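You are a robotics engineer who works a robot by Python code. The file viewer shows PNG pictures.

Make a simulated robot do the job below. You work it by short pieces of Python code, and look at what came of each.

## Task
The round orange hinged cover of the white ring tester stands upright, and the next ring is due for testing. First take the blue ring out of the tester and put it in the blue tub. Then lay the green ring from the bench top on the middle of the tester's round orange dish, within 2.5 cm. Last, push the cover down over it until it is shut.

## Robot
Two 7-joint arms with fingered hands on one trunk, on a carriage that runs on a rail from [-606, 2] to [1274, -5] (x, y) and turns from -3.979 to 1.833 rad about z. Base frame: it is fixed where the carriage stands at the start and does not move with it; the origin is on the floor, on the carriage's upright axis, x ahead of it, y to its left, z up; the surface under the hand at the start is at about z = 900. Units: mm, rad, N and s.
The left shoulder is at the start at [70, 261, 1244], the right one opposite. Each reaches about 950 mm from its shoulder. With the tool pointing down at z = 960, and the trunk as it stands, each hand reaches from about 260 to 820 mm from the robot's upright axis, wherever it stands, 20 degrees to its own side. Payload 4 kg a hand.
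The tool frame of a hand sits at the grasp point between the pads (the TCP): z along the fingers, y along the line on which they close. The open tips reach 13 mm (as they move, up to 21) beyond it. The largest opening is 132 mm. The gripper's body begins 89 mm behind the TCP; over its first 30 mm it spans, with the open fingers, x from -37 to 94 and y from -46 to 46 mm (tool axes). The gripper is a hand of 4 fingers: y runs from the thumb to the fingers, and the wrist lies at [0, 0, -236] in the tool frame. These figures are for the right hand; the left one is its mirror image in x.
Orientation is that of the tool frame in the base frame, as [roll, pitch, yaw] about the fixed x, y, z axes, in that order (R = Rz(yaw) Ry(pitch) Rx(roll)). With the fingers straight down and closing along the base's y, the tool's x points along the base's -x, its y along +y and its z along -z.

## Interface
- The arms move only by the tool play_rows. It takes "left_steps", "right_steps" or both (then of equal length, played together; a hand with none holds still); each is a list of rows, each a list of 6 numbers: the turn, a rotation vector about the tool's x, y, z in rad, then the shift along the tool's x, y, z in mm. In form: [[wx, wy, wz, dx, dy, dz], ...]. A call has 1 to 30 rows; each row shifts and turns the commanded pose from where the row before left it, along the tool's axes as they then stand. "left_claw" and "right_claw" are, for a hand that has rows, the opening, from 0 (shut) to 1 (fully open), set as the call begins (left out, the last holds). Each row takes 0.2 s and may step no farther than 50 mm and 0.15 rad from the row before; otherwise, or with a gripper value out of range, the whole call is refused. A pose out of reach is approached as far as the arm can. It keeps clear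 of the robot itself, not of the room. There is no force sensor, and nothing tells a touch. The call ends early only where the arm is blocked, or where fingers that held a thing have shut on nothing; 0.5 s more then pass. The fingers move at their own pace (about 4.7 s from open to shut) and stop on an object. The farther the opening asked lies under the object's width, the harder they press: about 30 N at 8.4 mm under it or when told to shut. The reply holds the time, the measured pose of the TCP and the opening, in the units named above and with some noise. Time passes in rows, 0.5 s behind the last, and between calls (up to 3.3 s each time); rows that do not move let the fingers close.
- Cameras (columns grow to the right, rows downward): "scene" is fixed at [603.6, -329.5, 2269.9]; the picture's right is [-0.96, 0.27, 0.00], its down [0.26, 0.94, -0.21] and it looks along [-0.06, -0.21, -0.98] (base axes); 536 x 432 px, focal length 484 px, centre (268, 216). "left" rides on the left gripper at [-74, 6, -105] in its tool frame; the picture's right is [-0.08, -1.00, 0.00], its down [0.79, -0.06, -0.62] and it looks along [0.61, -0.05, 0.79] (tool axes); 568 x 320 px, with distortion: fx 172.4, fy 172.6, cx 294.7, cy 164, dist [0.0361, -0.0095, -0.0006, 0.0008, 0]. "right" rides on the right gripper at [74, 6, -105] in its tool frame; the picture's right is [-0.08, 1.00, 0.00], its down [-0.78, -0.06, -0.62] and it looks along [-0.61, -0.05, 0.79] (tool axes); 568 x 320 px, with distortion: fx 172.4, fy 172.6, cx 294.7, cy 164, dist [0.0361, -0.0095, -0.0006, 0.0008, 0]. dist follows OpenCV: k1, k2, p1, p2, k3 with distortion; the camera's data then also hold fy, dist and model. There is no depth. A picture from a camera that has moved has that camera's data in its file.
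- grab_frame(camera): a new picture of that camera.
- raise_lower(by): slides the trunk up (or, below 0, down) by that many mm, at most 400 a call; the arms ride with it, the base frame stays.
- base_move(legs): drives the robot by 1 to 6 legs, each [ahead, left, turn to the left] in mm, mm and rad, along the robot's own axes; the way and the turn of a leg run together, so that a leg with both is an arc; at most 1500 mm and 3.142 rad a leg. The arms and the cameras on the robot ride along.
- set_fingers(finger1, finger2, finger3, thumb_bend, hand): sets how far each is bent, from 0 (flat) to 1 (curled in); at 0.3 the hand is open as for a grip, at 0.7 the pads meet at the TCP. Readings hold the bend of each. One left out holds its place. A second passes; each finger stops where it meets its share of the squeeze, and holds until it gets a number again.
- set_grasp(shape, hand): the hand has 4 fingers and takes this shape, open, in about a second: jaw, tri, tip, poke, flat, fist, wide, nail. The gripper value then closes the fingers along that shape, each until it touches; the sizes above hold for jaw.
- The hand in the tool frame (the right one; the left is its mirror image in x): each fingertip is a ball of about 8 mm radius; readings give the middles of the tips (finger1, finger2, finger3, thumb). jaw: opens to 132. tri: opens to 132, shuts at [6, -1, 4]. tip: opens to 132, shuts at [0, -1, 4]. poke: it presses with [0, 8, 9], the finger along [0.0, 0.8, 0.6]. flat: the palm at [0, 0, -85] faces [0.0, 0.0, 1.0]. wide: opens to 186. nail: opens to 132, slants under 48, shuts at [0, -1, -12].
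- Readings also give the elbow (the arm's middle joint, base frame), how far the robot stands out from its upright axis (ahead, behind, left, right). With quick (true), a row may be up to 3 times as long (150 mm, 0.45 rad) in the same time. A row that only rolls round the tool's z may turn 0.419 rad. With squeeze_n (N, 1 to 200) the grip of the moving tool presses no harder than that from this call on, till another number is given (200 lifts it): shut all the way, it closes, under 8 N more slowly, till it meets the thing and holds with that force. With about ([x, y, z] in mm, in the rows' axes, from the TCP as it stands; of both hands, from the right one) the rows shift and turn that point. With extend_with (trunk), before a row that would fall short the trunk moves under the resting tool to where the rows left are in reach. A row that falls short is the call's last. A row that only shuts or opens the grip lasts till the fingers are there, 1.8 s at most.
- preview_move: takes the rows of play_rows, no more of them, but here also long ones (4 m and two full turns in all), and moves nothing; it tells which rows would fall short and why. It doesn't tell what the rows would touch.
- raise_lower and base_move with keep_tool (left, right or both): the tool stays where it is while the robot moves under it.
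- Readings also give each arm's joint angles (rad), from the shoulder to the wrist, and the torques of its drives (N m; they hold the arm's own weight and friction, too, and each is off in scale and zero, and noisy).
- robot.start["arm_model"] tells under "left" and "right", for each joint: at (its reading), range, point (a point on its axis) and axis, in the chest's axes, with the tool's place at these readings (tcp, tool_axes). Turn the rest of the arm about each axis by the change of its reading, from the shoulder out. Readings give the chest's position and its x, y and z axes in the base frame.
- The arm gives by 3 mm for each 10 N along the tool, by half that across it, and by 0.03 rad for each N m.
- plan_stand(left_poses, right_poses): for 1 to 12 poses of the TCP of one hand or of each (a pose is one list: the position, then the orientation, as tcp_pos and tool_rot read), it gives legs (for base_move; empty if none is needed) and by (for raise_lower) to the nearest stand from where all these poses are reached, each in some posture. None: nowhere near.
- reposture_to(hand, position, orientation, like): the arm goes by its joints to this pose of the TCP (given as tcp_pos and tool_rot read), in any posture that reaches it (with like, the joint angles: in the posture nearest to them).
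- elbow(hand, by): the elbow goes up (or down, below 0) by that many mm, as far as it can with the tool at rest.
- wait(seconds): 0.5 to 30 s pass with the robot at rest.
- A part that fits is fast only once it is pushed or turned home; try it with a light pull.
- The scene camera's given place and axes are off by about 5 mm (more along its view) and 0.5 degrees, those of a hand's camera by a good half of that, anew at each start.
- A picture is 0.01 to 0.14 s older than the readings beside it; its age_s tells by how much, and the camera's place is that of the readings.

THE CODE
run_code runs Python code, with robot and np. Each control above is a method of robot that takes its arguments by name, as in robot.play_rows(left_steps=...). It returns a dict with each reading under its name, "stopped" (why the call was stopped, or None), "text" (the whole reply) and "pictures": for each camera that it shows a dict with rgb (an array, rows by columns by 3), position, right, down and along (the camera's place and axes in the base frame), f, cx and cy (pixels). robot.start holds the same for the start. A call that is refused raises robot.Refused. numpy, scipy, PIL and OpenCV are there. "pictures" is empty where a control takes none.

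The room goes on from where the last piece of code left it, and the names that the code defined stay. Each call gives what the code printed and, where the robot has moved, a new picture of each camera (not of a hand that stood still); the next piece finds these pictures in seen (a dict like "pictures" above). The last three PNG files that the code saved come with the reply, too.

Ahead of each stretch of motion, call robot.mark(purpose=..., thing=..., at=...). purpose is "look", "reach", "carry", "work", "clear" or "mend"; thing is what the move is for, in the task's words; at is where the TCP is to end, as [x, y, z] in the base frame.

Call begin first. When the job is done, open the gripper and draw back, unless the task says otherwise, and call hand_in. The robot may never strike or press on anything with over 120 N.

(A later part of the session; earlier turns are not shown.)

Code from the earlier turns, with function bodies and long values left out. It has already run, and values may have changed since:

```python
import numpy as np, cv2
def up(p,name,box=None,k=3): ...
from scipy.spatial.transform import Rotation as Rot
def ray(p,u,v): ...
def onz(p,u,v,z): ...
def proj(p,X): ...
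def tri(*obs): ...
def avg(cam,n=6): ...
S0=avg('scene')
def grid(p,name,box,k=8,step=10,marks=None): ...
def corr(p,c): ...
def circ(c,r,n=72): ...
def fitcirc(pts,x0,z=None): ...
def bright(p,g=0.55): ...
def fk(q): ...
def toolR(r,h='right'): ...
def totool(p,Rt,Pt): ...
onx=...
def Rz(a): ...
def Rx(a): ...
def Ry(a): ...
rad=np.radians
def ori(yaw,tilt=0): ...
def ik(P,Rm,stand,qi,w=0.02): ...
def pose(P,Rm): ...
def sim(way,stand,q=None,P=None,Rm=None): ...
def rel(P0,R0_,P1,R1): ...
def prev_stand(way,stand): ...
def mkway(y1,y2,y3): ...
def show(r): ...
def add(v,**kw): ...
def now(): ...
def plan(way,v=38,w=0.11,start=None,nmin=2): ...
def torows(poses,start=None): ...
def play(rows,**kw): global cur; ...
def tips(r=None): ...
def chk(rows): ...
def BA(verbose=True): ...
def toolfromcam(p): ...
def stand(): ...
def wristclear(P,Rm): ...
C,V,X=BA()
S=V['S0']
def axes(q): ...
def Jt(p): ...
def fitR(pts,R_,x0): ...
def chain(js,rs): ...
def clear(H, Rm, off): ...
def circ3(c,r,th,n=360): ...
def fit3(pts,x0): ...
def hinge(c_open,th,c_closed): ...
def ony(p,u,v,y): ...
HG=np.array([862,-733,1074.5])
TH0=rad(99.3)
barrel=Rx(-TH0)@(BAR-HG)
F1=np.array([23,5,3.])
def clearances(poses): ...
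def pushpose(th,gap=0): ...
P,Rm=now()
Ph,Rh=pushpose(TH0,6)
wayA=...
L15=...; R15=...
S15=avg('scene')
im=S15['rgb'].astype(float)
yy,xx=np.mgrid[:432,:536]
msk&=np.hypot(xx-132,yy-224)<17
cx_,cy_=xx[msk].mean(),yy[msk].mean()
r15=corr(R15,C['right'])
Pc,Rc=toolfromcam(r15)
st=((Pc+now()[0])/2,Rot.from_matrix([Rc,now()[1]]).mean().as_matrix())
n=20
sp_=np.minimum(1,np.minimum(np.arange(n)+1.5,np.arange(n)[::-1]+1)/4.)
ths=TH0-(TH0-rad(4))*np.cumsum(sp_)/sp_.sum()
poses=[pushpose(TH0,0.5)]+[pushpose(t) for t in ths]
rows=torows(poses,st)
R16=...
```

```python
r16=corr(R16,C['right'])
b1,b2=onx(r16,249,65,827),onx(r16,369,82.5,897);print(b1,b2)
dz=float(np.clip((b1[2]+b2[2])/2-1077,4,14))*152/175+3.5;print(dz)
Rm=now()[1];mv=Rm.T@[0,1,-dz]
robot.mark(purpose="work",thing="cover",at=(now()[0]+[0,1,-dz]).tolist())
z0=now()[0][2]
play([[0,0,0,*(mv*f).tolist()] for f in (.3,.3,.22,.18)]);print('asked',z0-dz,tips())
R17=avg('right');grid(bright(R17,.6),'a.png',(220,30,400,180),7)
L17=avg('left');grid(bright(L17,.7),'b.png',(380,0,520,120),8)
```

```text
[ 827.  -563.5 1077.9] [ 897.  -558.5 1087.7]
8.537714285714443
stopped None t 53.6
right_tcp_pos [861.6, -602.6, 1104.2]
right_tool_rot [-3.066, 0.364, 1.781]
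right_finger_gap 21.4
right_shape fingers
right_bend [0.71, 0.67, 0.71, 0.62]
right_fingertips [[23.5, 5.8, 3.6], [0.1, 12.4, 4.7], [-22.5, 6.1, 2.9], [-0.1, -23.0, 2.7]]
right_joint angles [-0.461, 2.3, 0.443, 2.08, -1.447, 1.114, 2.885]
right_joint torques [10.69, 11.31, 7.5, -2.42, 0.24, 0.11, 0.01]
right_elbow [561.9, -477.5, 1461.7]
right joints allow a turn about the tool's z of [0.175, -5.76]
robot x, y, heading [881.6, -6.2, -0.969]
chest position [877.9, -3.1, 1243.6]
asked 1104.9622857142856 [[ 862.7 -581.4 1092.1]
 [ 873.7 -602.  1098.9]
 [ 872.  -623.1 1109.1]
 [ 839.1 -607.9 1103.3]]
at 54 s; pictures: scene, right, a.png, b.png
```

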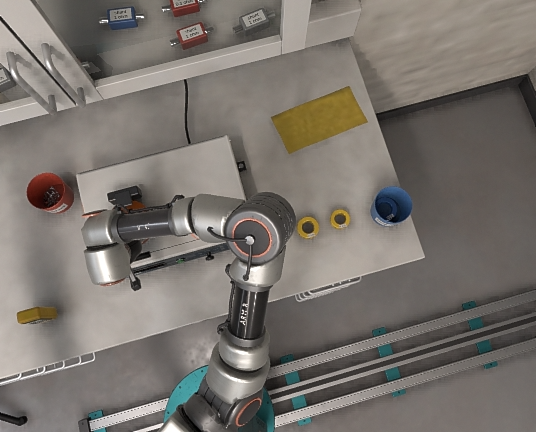

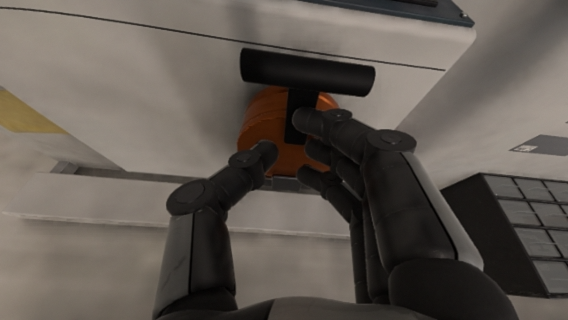

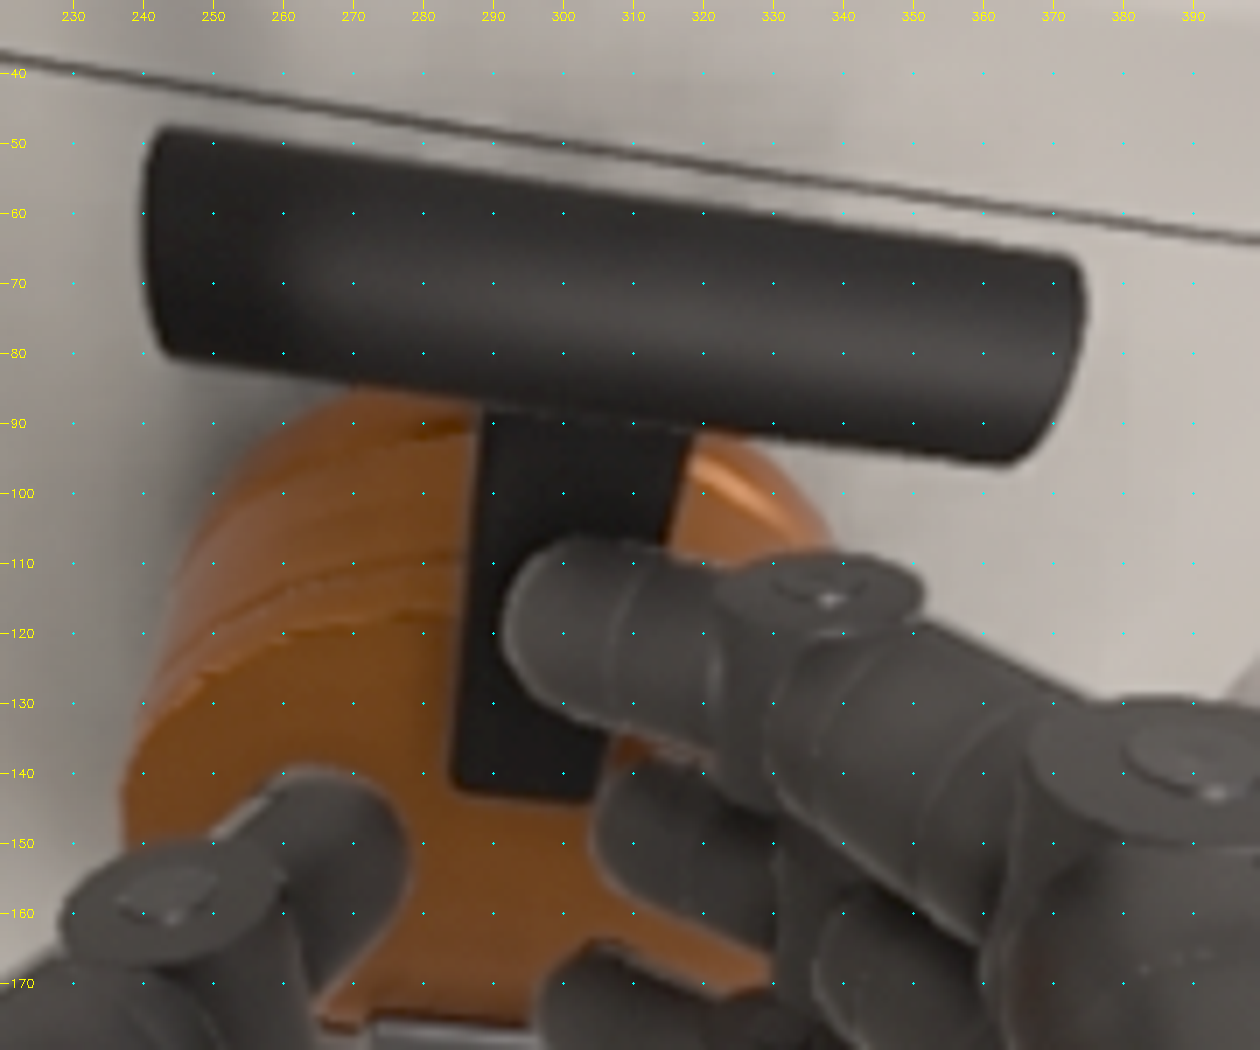

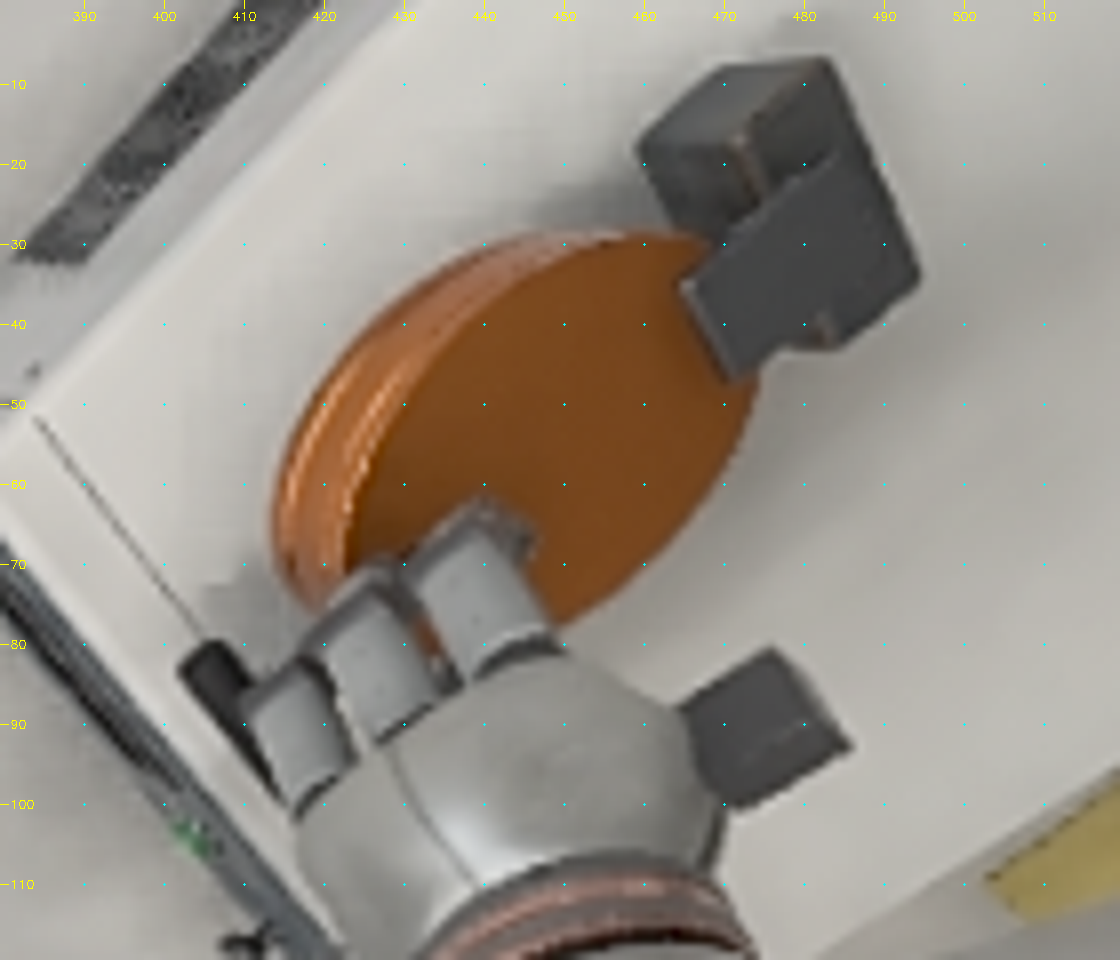

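```python
Rm=now()[1];mv=Rm.T@[0,0,-4.5];z0=now()[0][2]
robot.mark(purpose="work",thing="cover",at=(now()[0]+[0,0,-4.5]).tolist())
play([[0,0,0,*(mv*f).tolist()] for f in (.5,.5)]);print('asked',z0-4.5,tips())
R18=avg('right');grid(bright(R18,.6),'a.png',(220,30,400,180),7)
L18=avg('left');grid(bright(L18,.7),'b.png',(380,0,520,120),8)
for p in (R17,R18): print(toolfromcam(corr(p,C['right']))[0])
```

```text
stopped None t 54.5
right_tcp_pos [861.8, -602.3, 1101.1]
right_tool_rot [-3.066, 0.364, 1.779]
right_finger_gap 19.4
right_shape fingers
right_bend [0.73, 0.67, 0.71, 0.62]
right_fingertips [[23.5, 2.6, 0.8], [0.1, 12.4, 4.7], [-22.5, 6.1, 2.9], [-0.1, -23.0, 2.7]]
right_joint angles [-0.468, 2.3, 0.442, 2.084, -1.456, 1.107, 2.892]
right_joint torques [9.43, 11.71, 7.51, -2.01, 0.7, -0.15, -0.01]
right_elbow [564.1, -477.4, 1461.1]
right joints allow a turn about the tool's z of [0.175, -5.76]
robot x, y, heading [881.5, -6.2, -0.969]
chest position [877.4, -3.2, 1243.6]
asked 1099.7 [[ 859.8 -580.6 1091.8]
 [ 873.9 -601.7 1095.8]
 [ 872.1 -622.8 1106. ]
 [ 839.3 -607.5 1100.2]]
[ 862.21908763 -601.34200395 1103.97642492]
[ 861.11713912 -602.3216415  1100.01127316]
at 54 s; pictures: scene, right, a.png, b.png
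```

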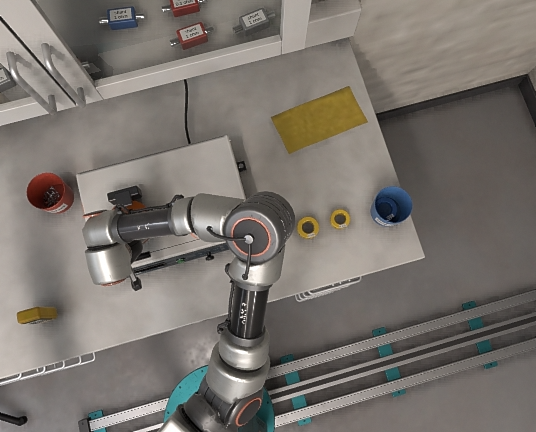

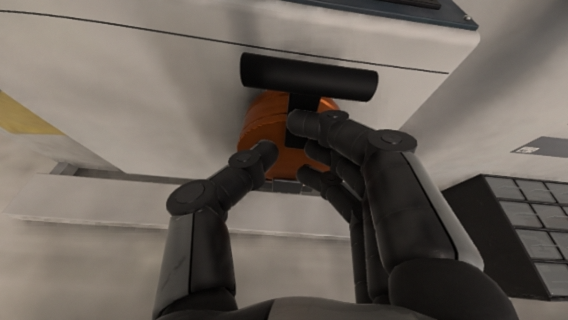

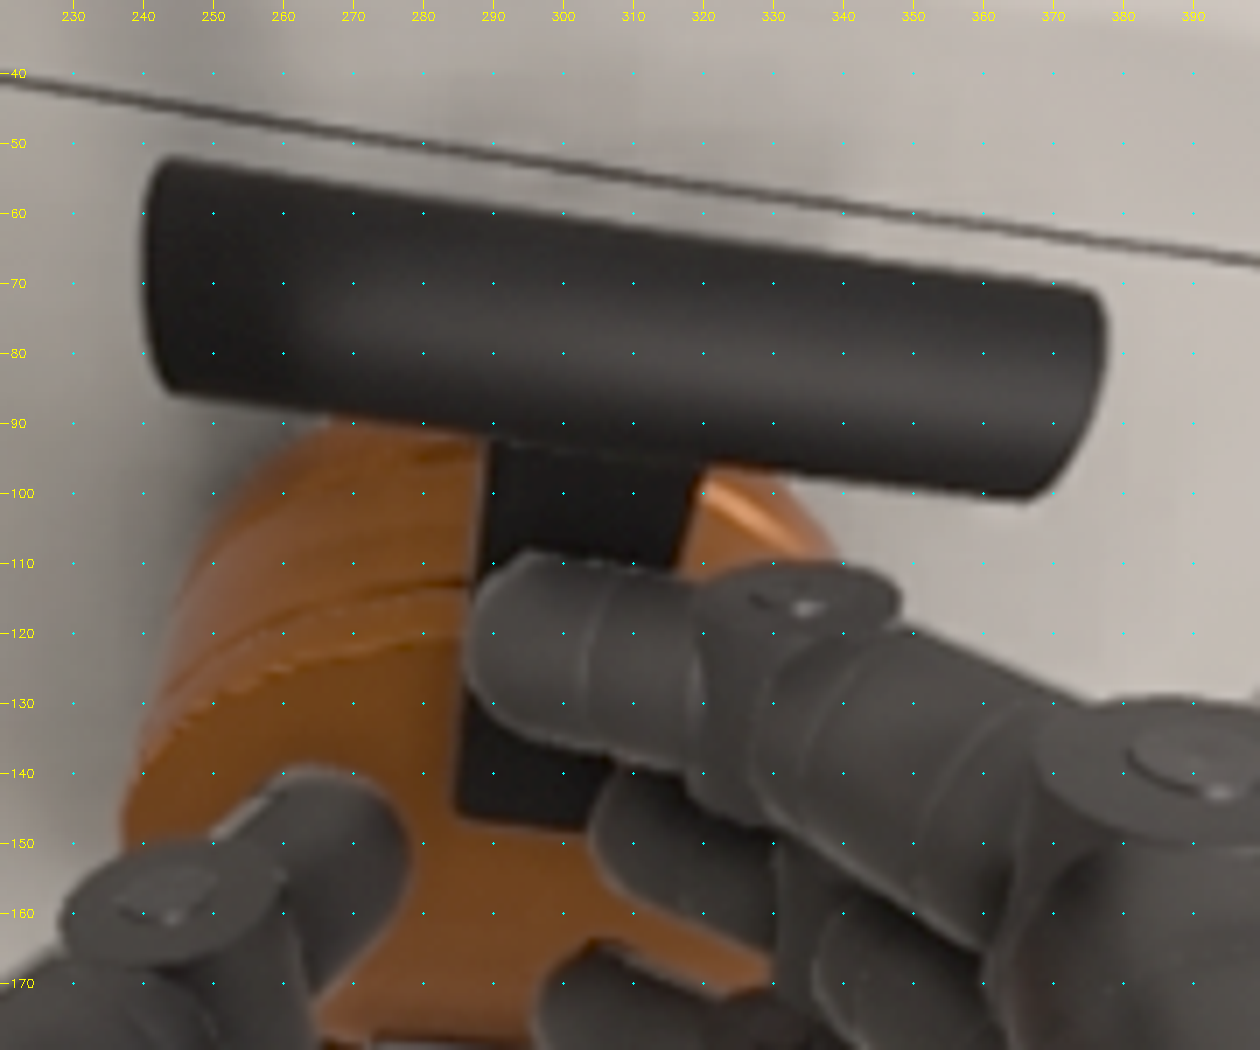

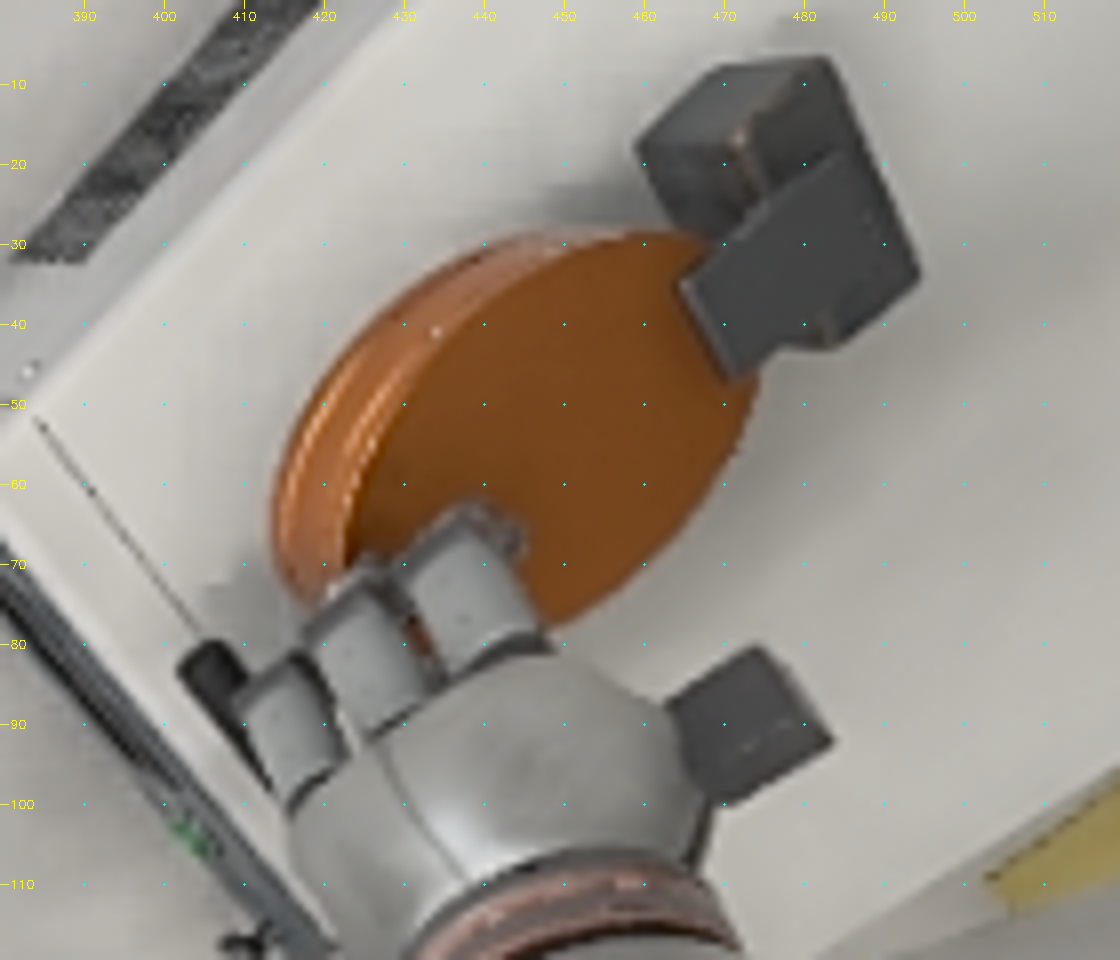

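```python
P,Rm=now()
rows=torows(plan([(P+[0,8,45],Rm),([700,-530,1250],ori(-70,8))],v=22))
if chk(rows):
    robot.mark(purpose="clear",thing="cover",at=[700,-530,1250])
    play(rows,right_claw=1.0)
S19=avg('scene');L19=avg('left')
up(np.concatenate([S0['rgb'][100:340,0:440],S19['rgb'][100:340,0:440]],0),'a.png',None,3)
grid(bright(L19,.7),'b.png',(380,0,520,200),6)
```

```text
14 every row is in reach
right fingertips at the last pose, as now bent (base frame): [[695.0, -507.0, 1244.0], [712.0, -526.0, 1242.0], [714.0, -549.0, 1247.0], [678.0, -538.0, 1246.0]]
stopped None t 57.8
right_tcp_pos [700.7, -530.0, 1247.9]
right_tool_rot [-3.096, 0.128, 1.922]
right_finger_gap 131.5
right_shape jaw
right_bend [0.29, 0.3, 0.29, 0.28]
right_fingertips [[23.1, 73.8, 6.0], [-0.9, 74.7, 4.5], [-23.1, 74.0, 5.4], [0.2, -75.7, 4.2]]
right_joint angles [0.367, 1.864, 0.188, 2.033, -1.171, 1.861, 2.318]
right_joint torques [4.91, 18.44, 8.38, -2.3, 0.6, -0.01, -0.02]
right_elbow [405.0, -400.5, 1362.2]
right joints allow a turn about the tool's z of [1.047, -5.236]
robot x, y, heading [881.5, -6.2, -0.969]
chest position [879.0, -4.0, 1243.4]
at 58 s; pictures: scene, right, a.png, b.png
```

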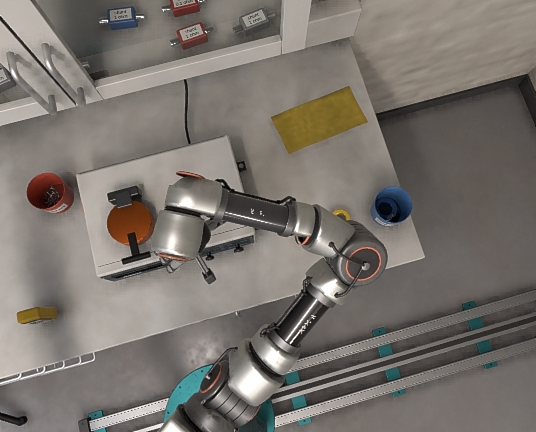

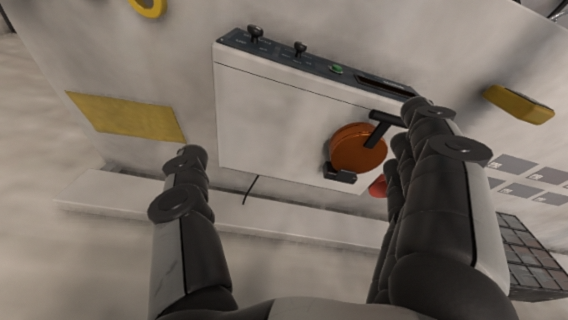

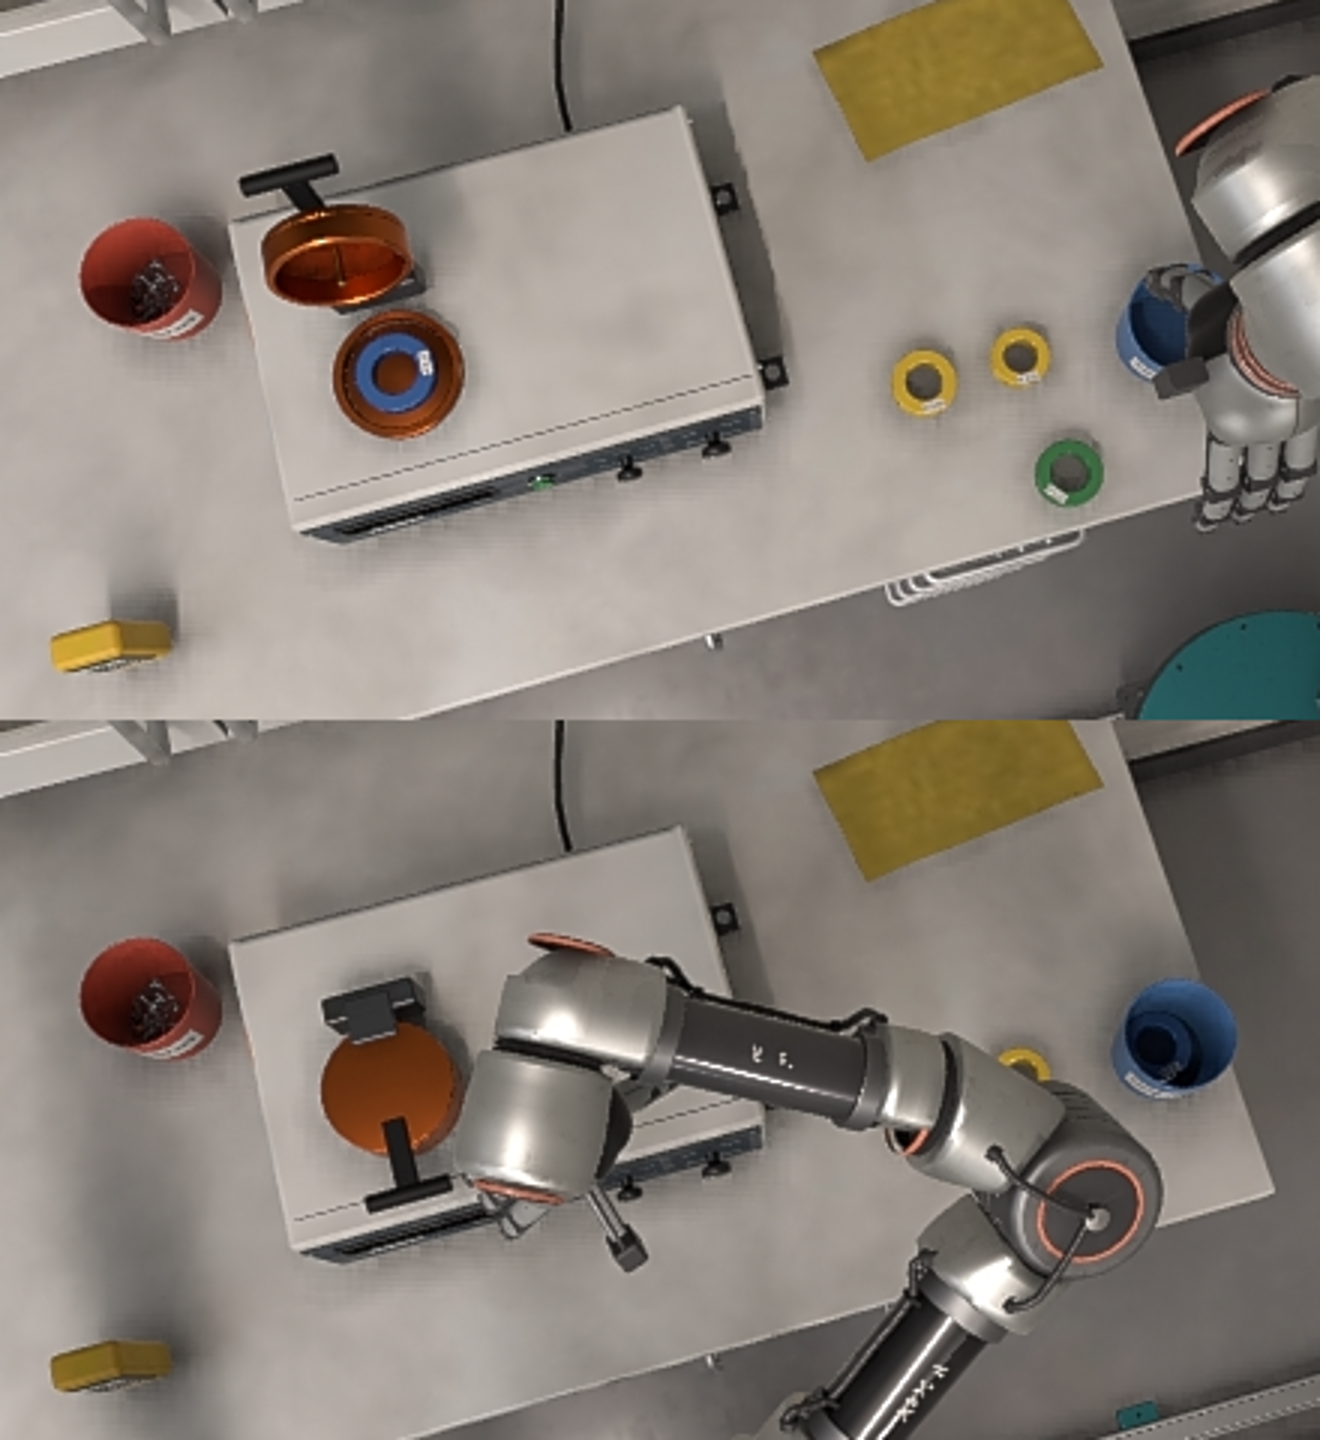

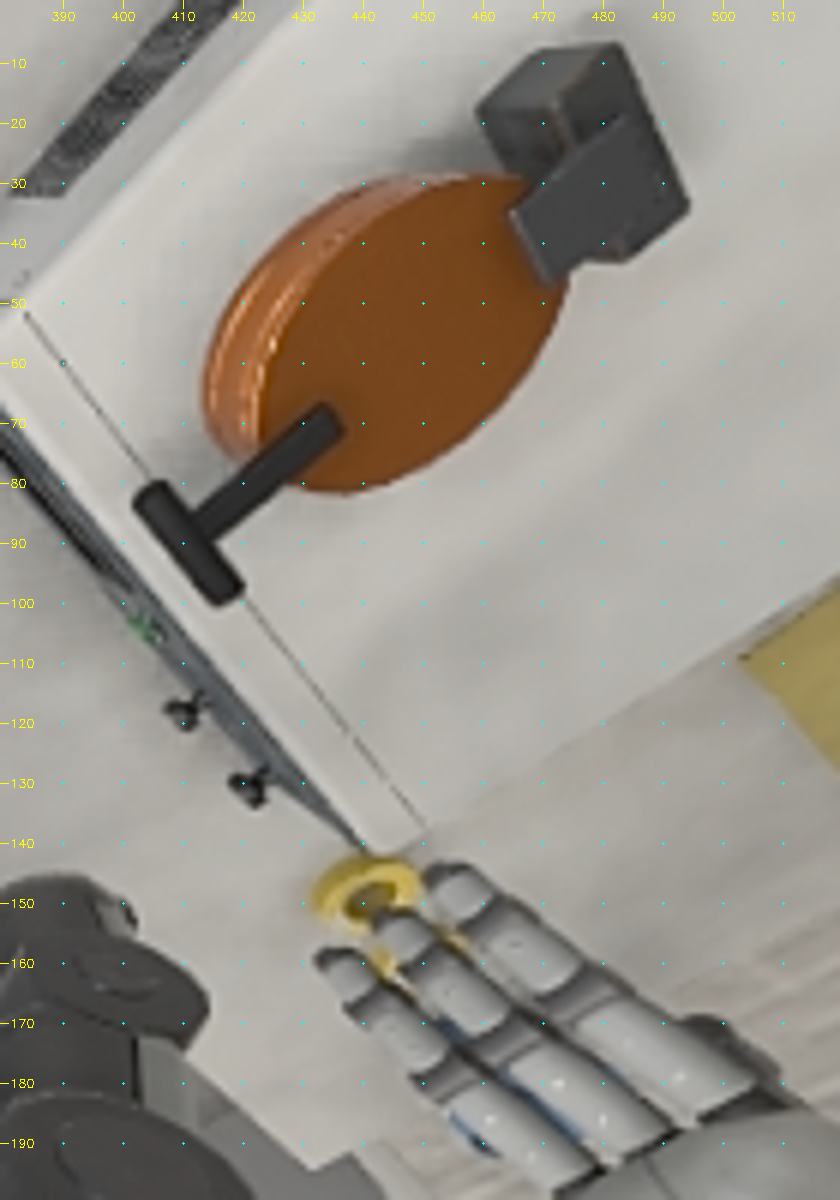

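Request:
hand_in()

```text
Handed in.
```

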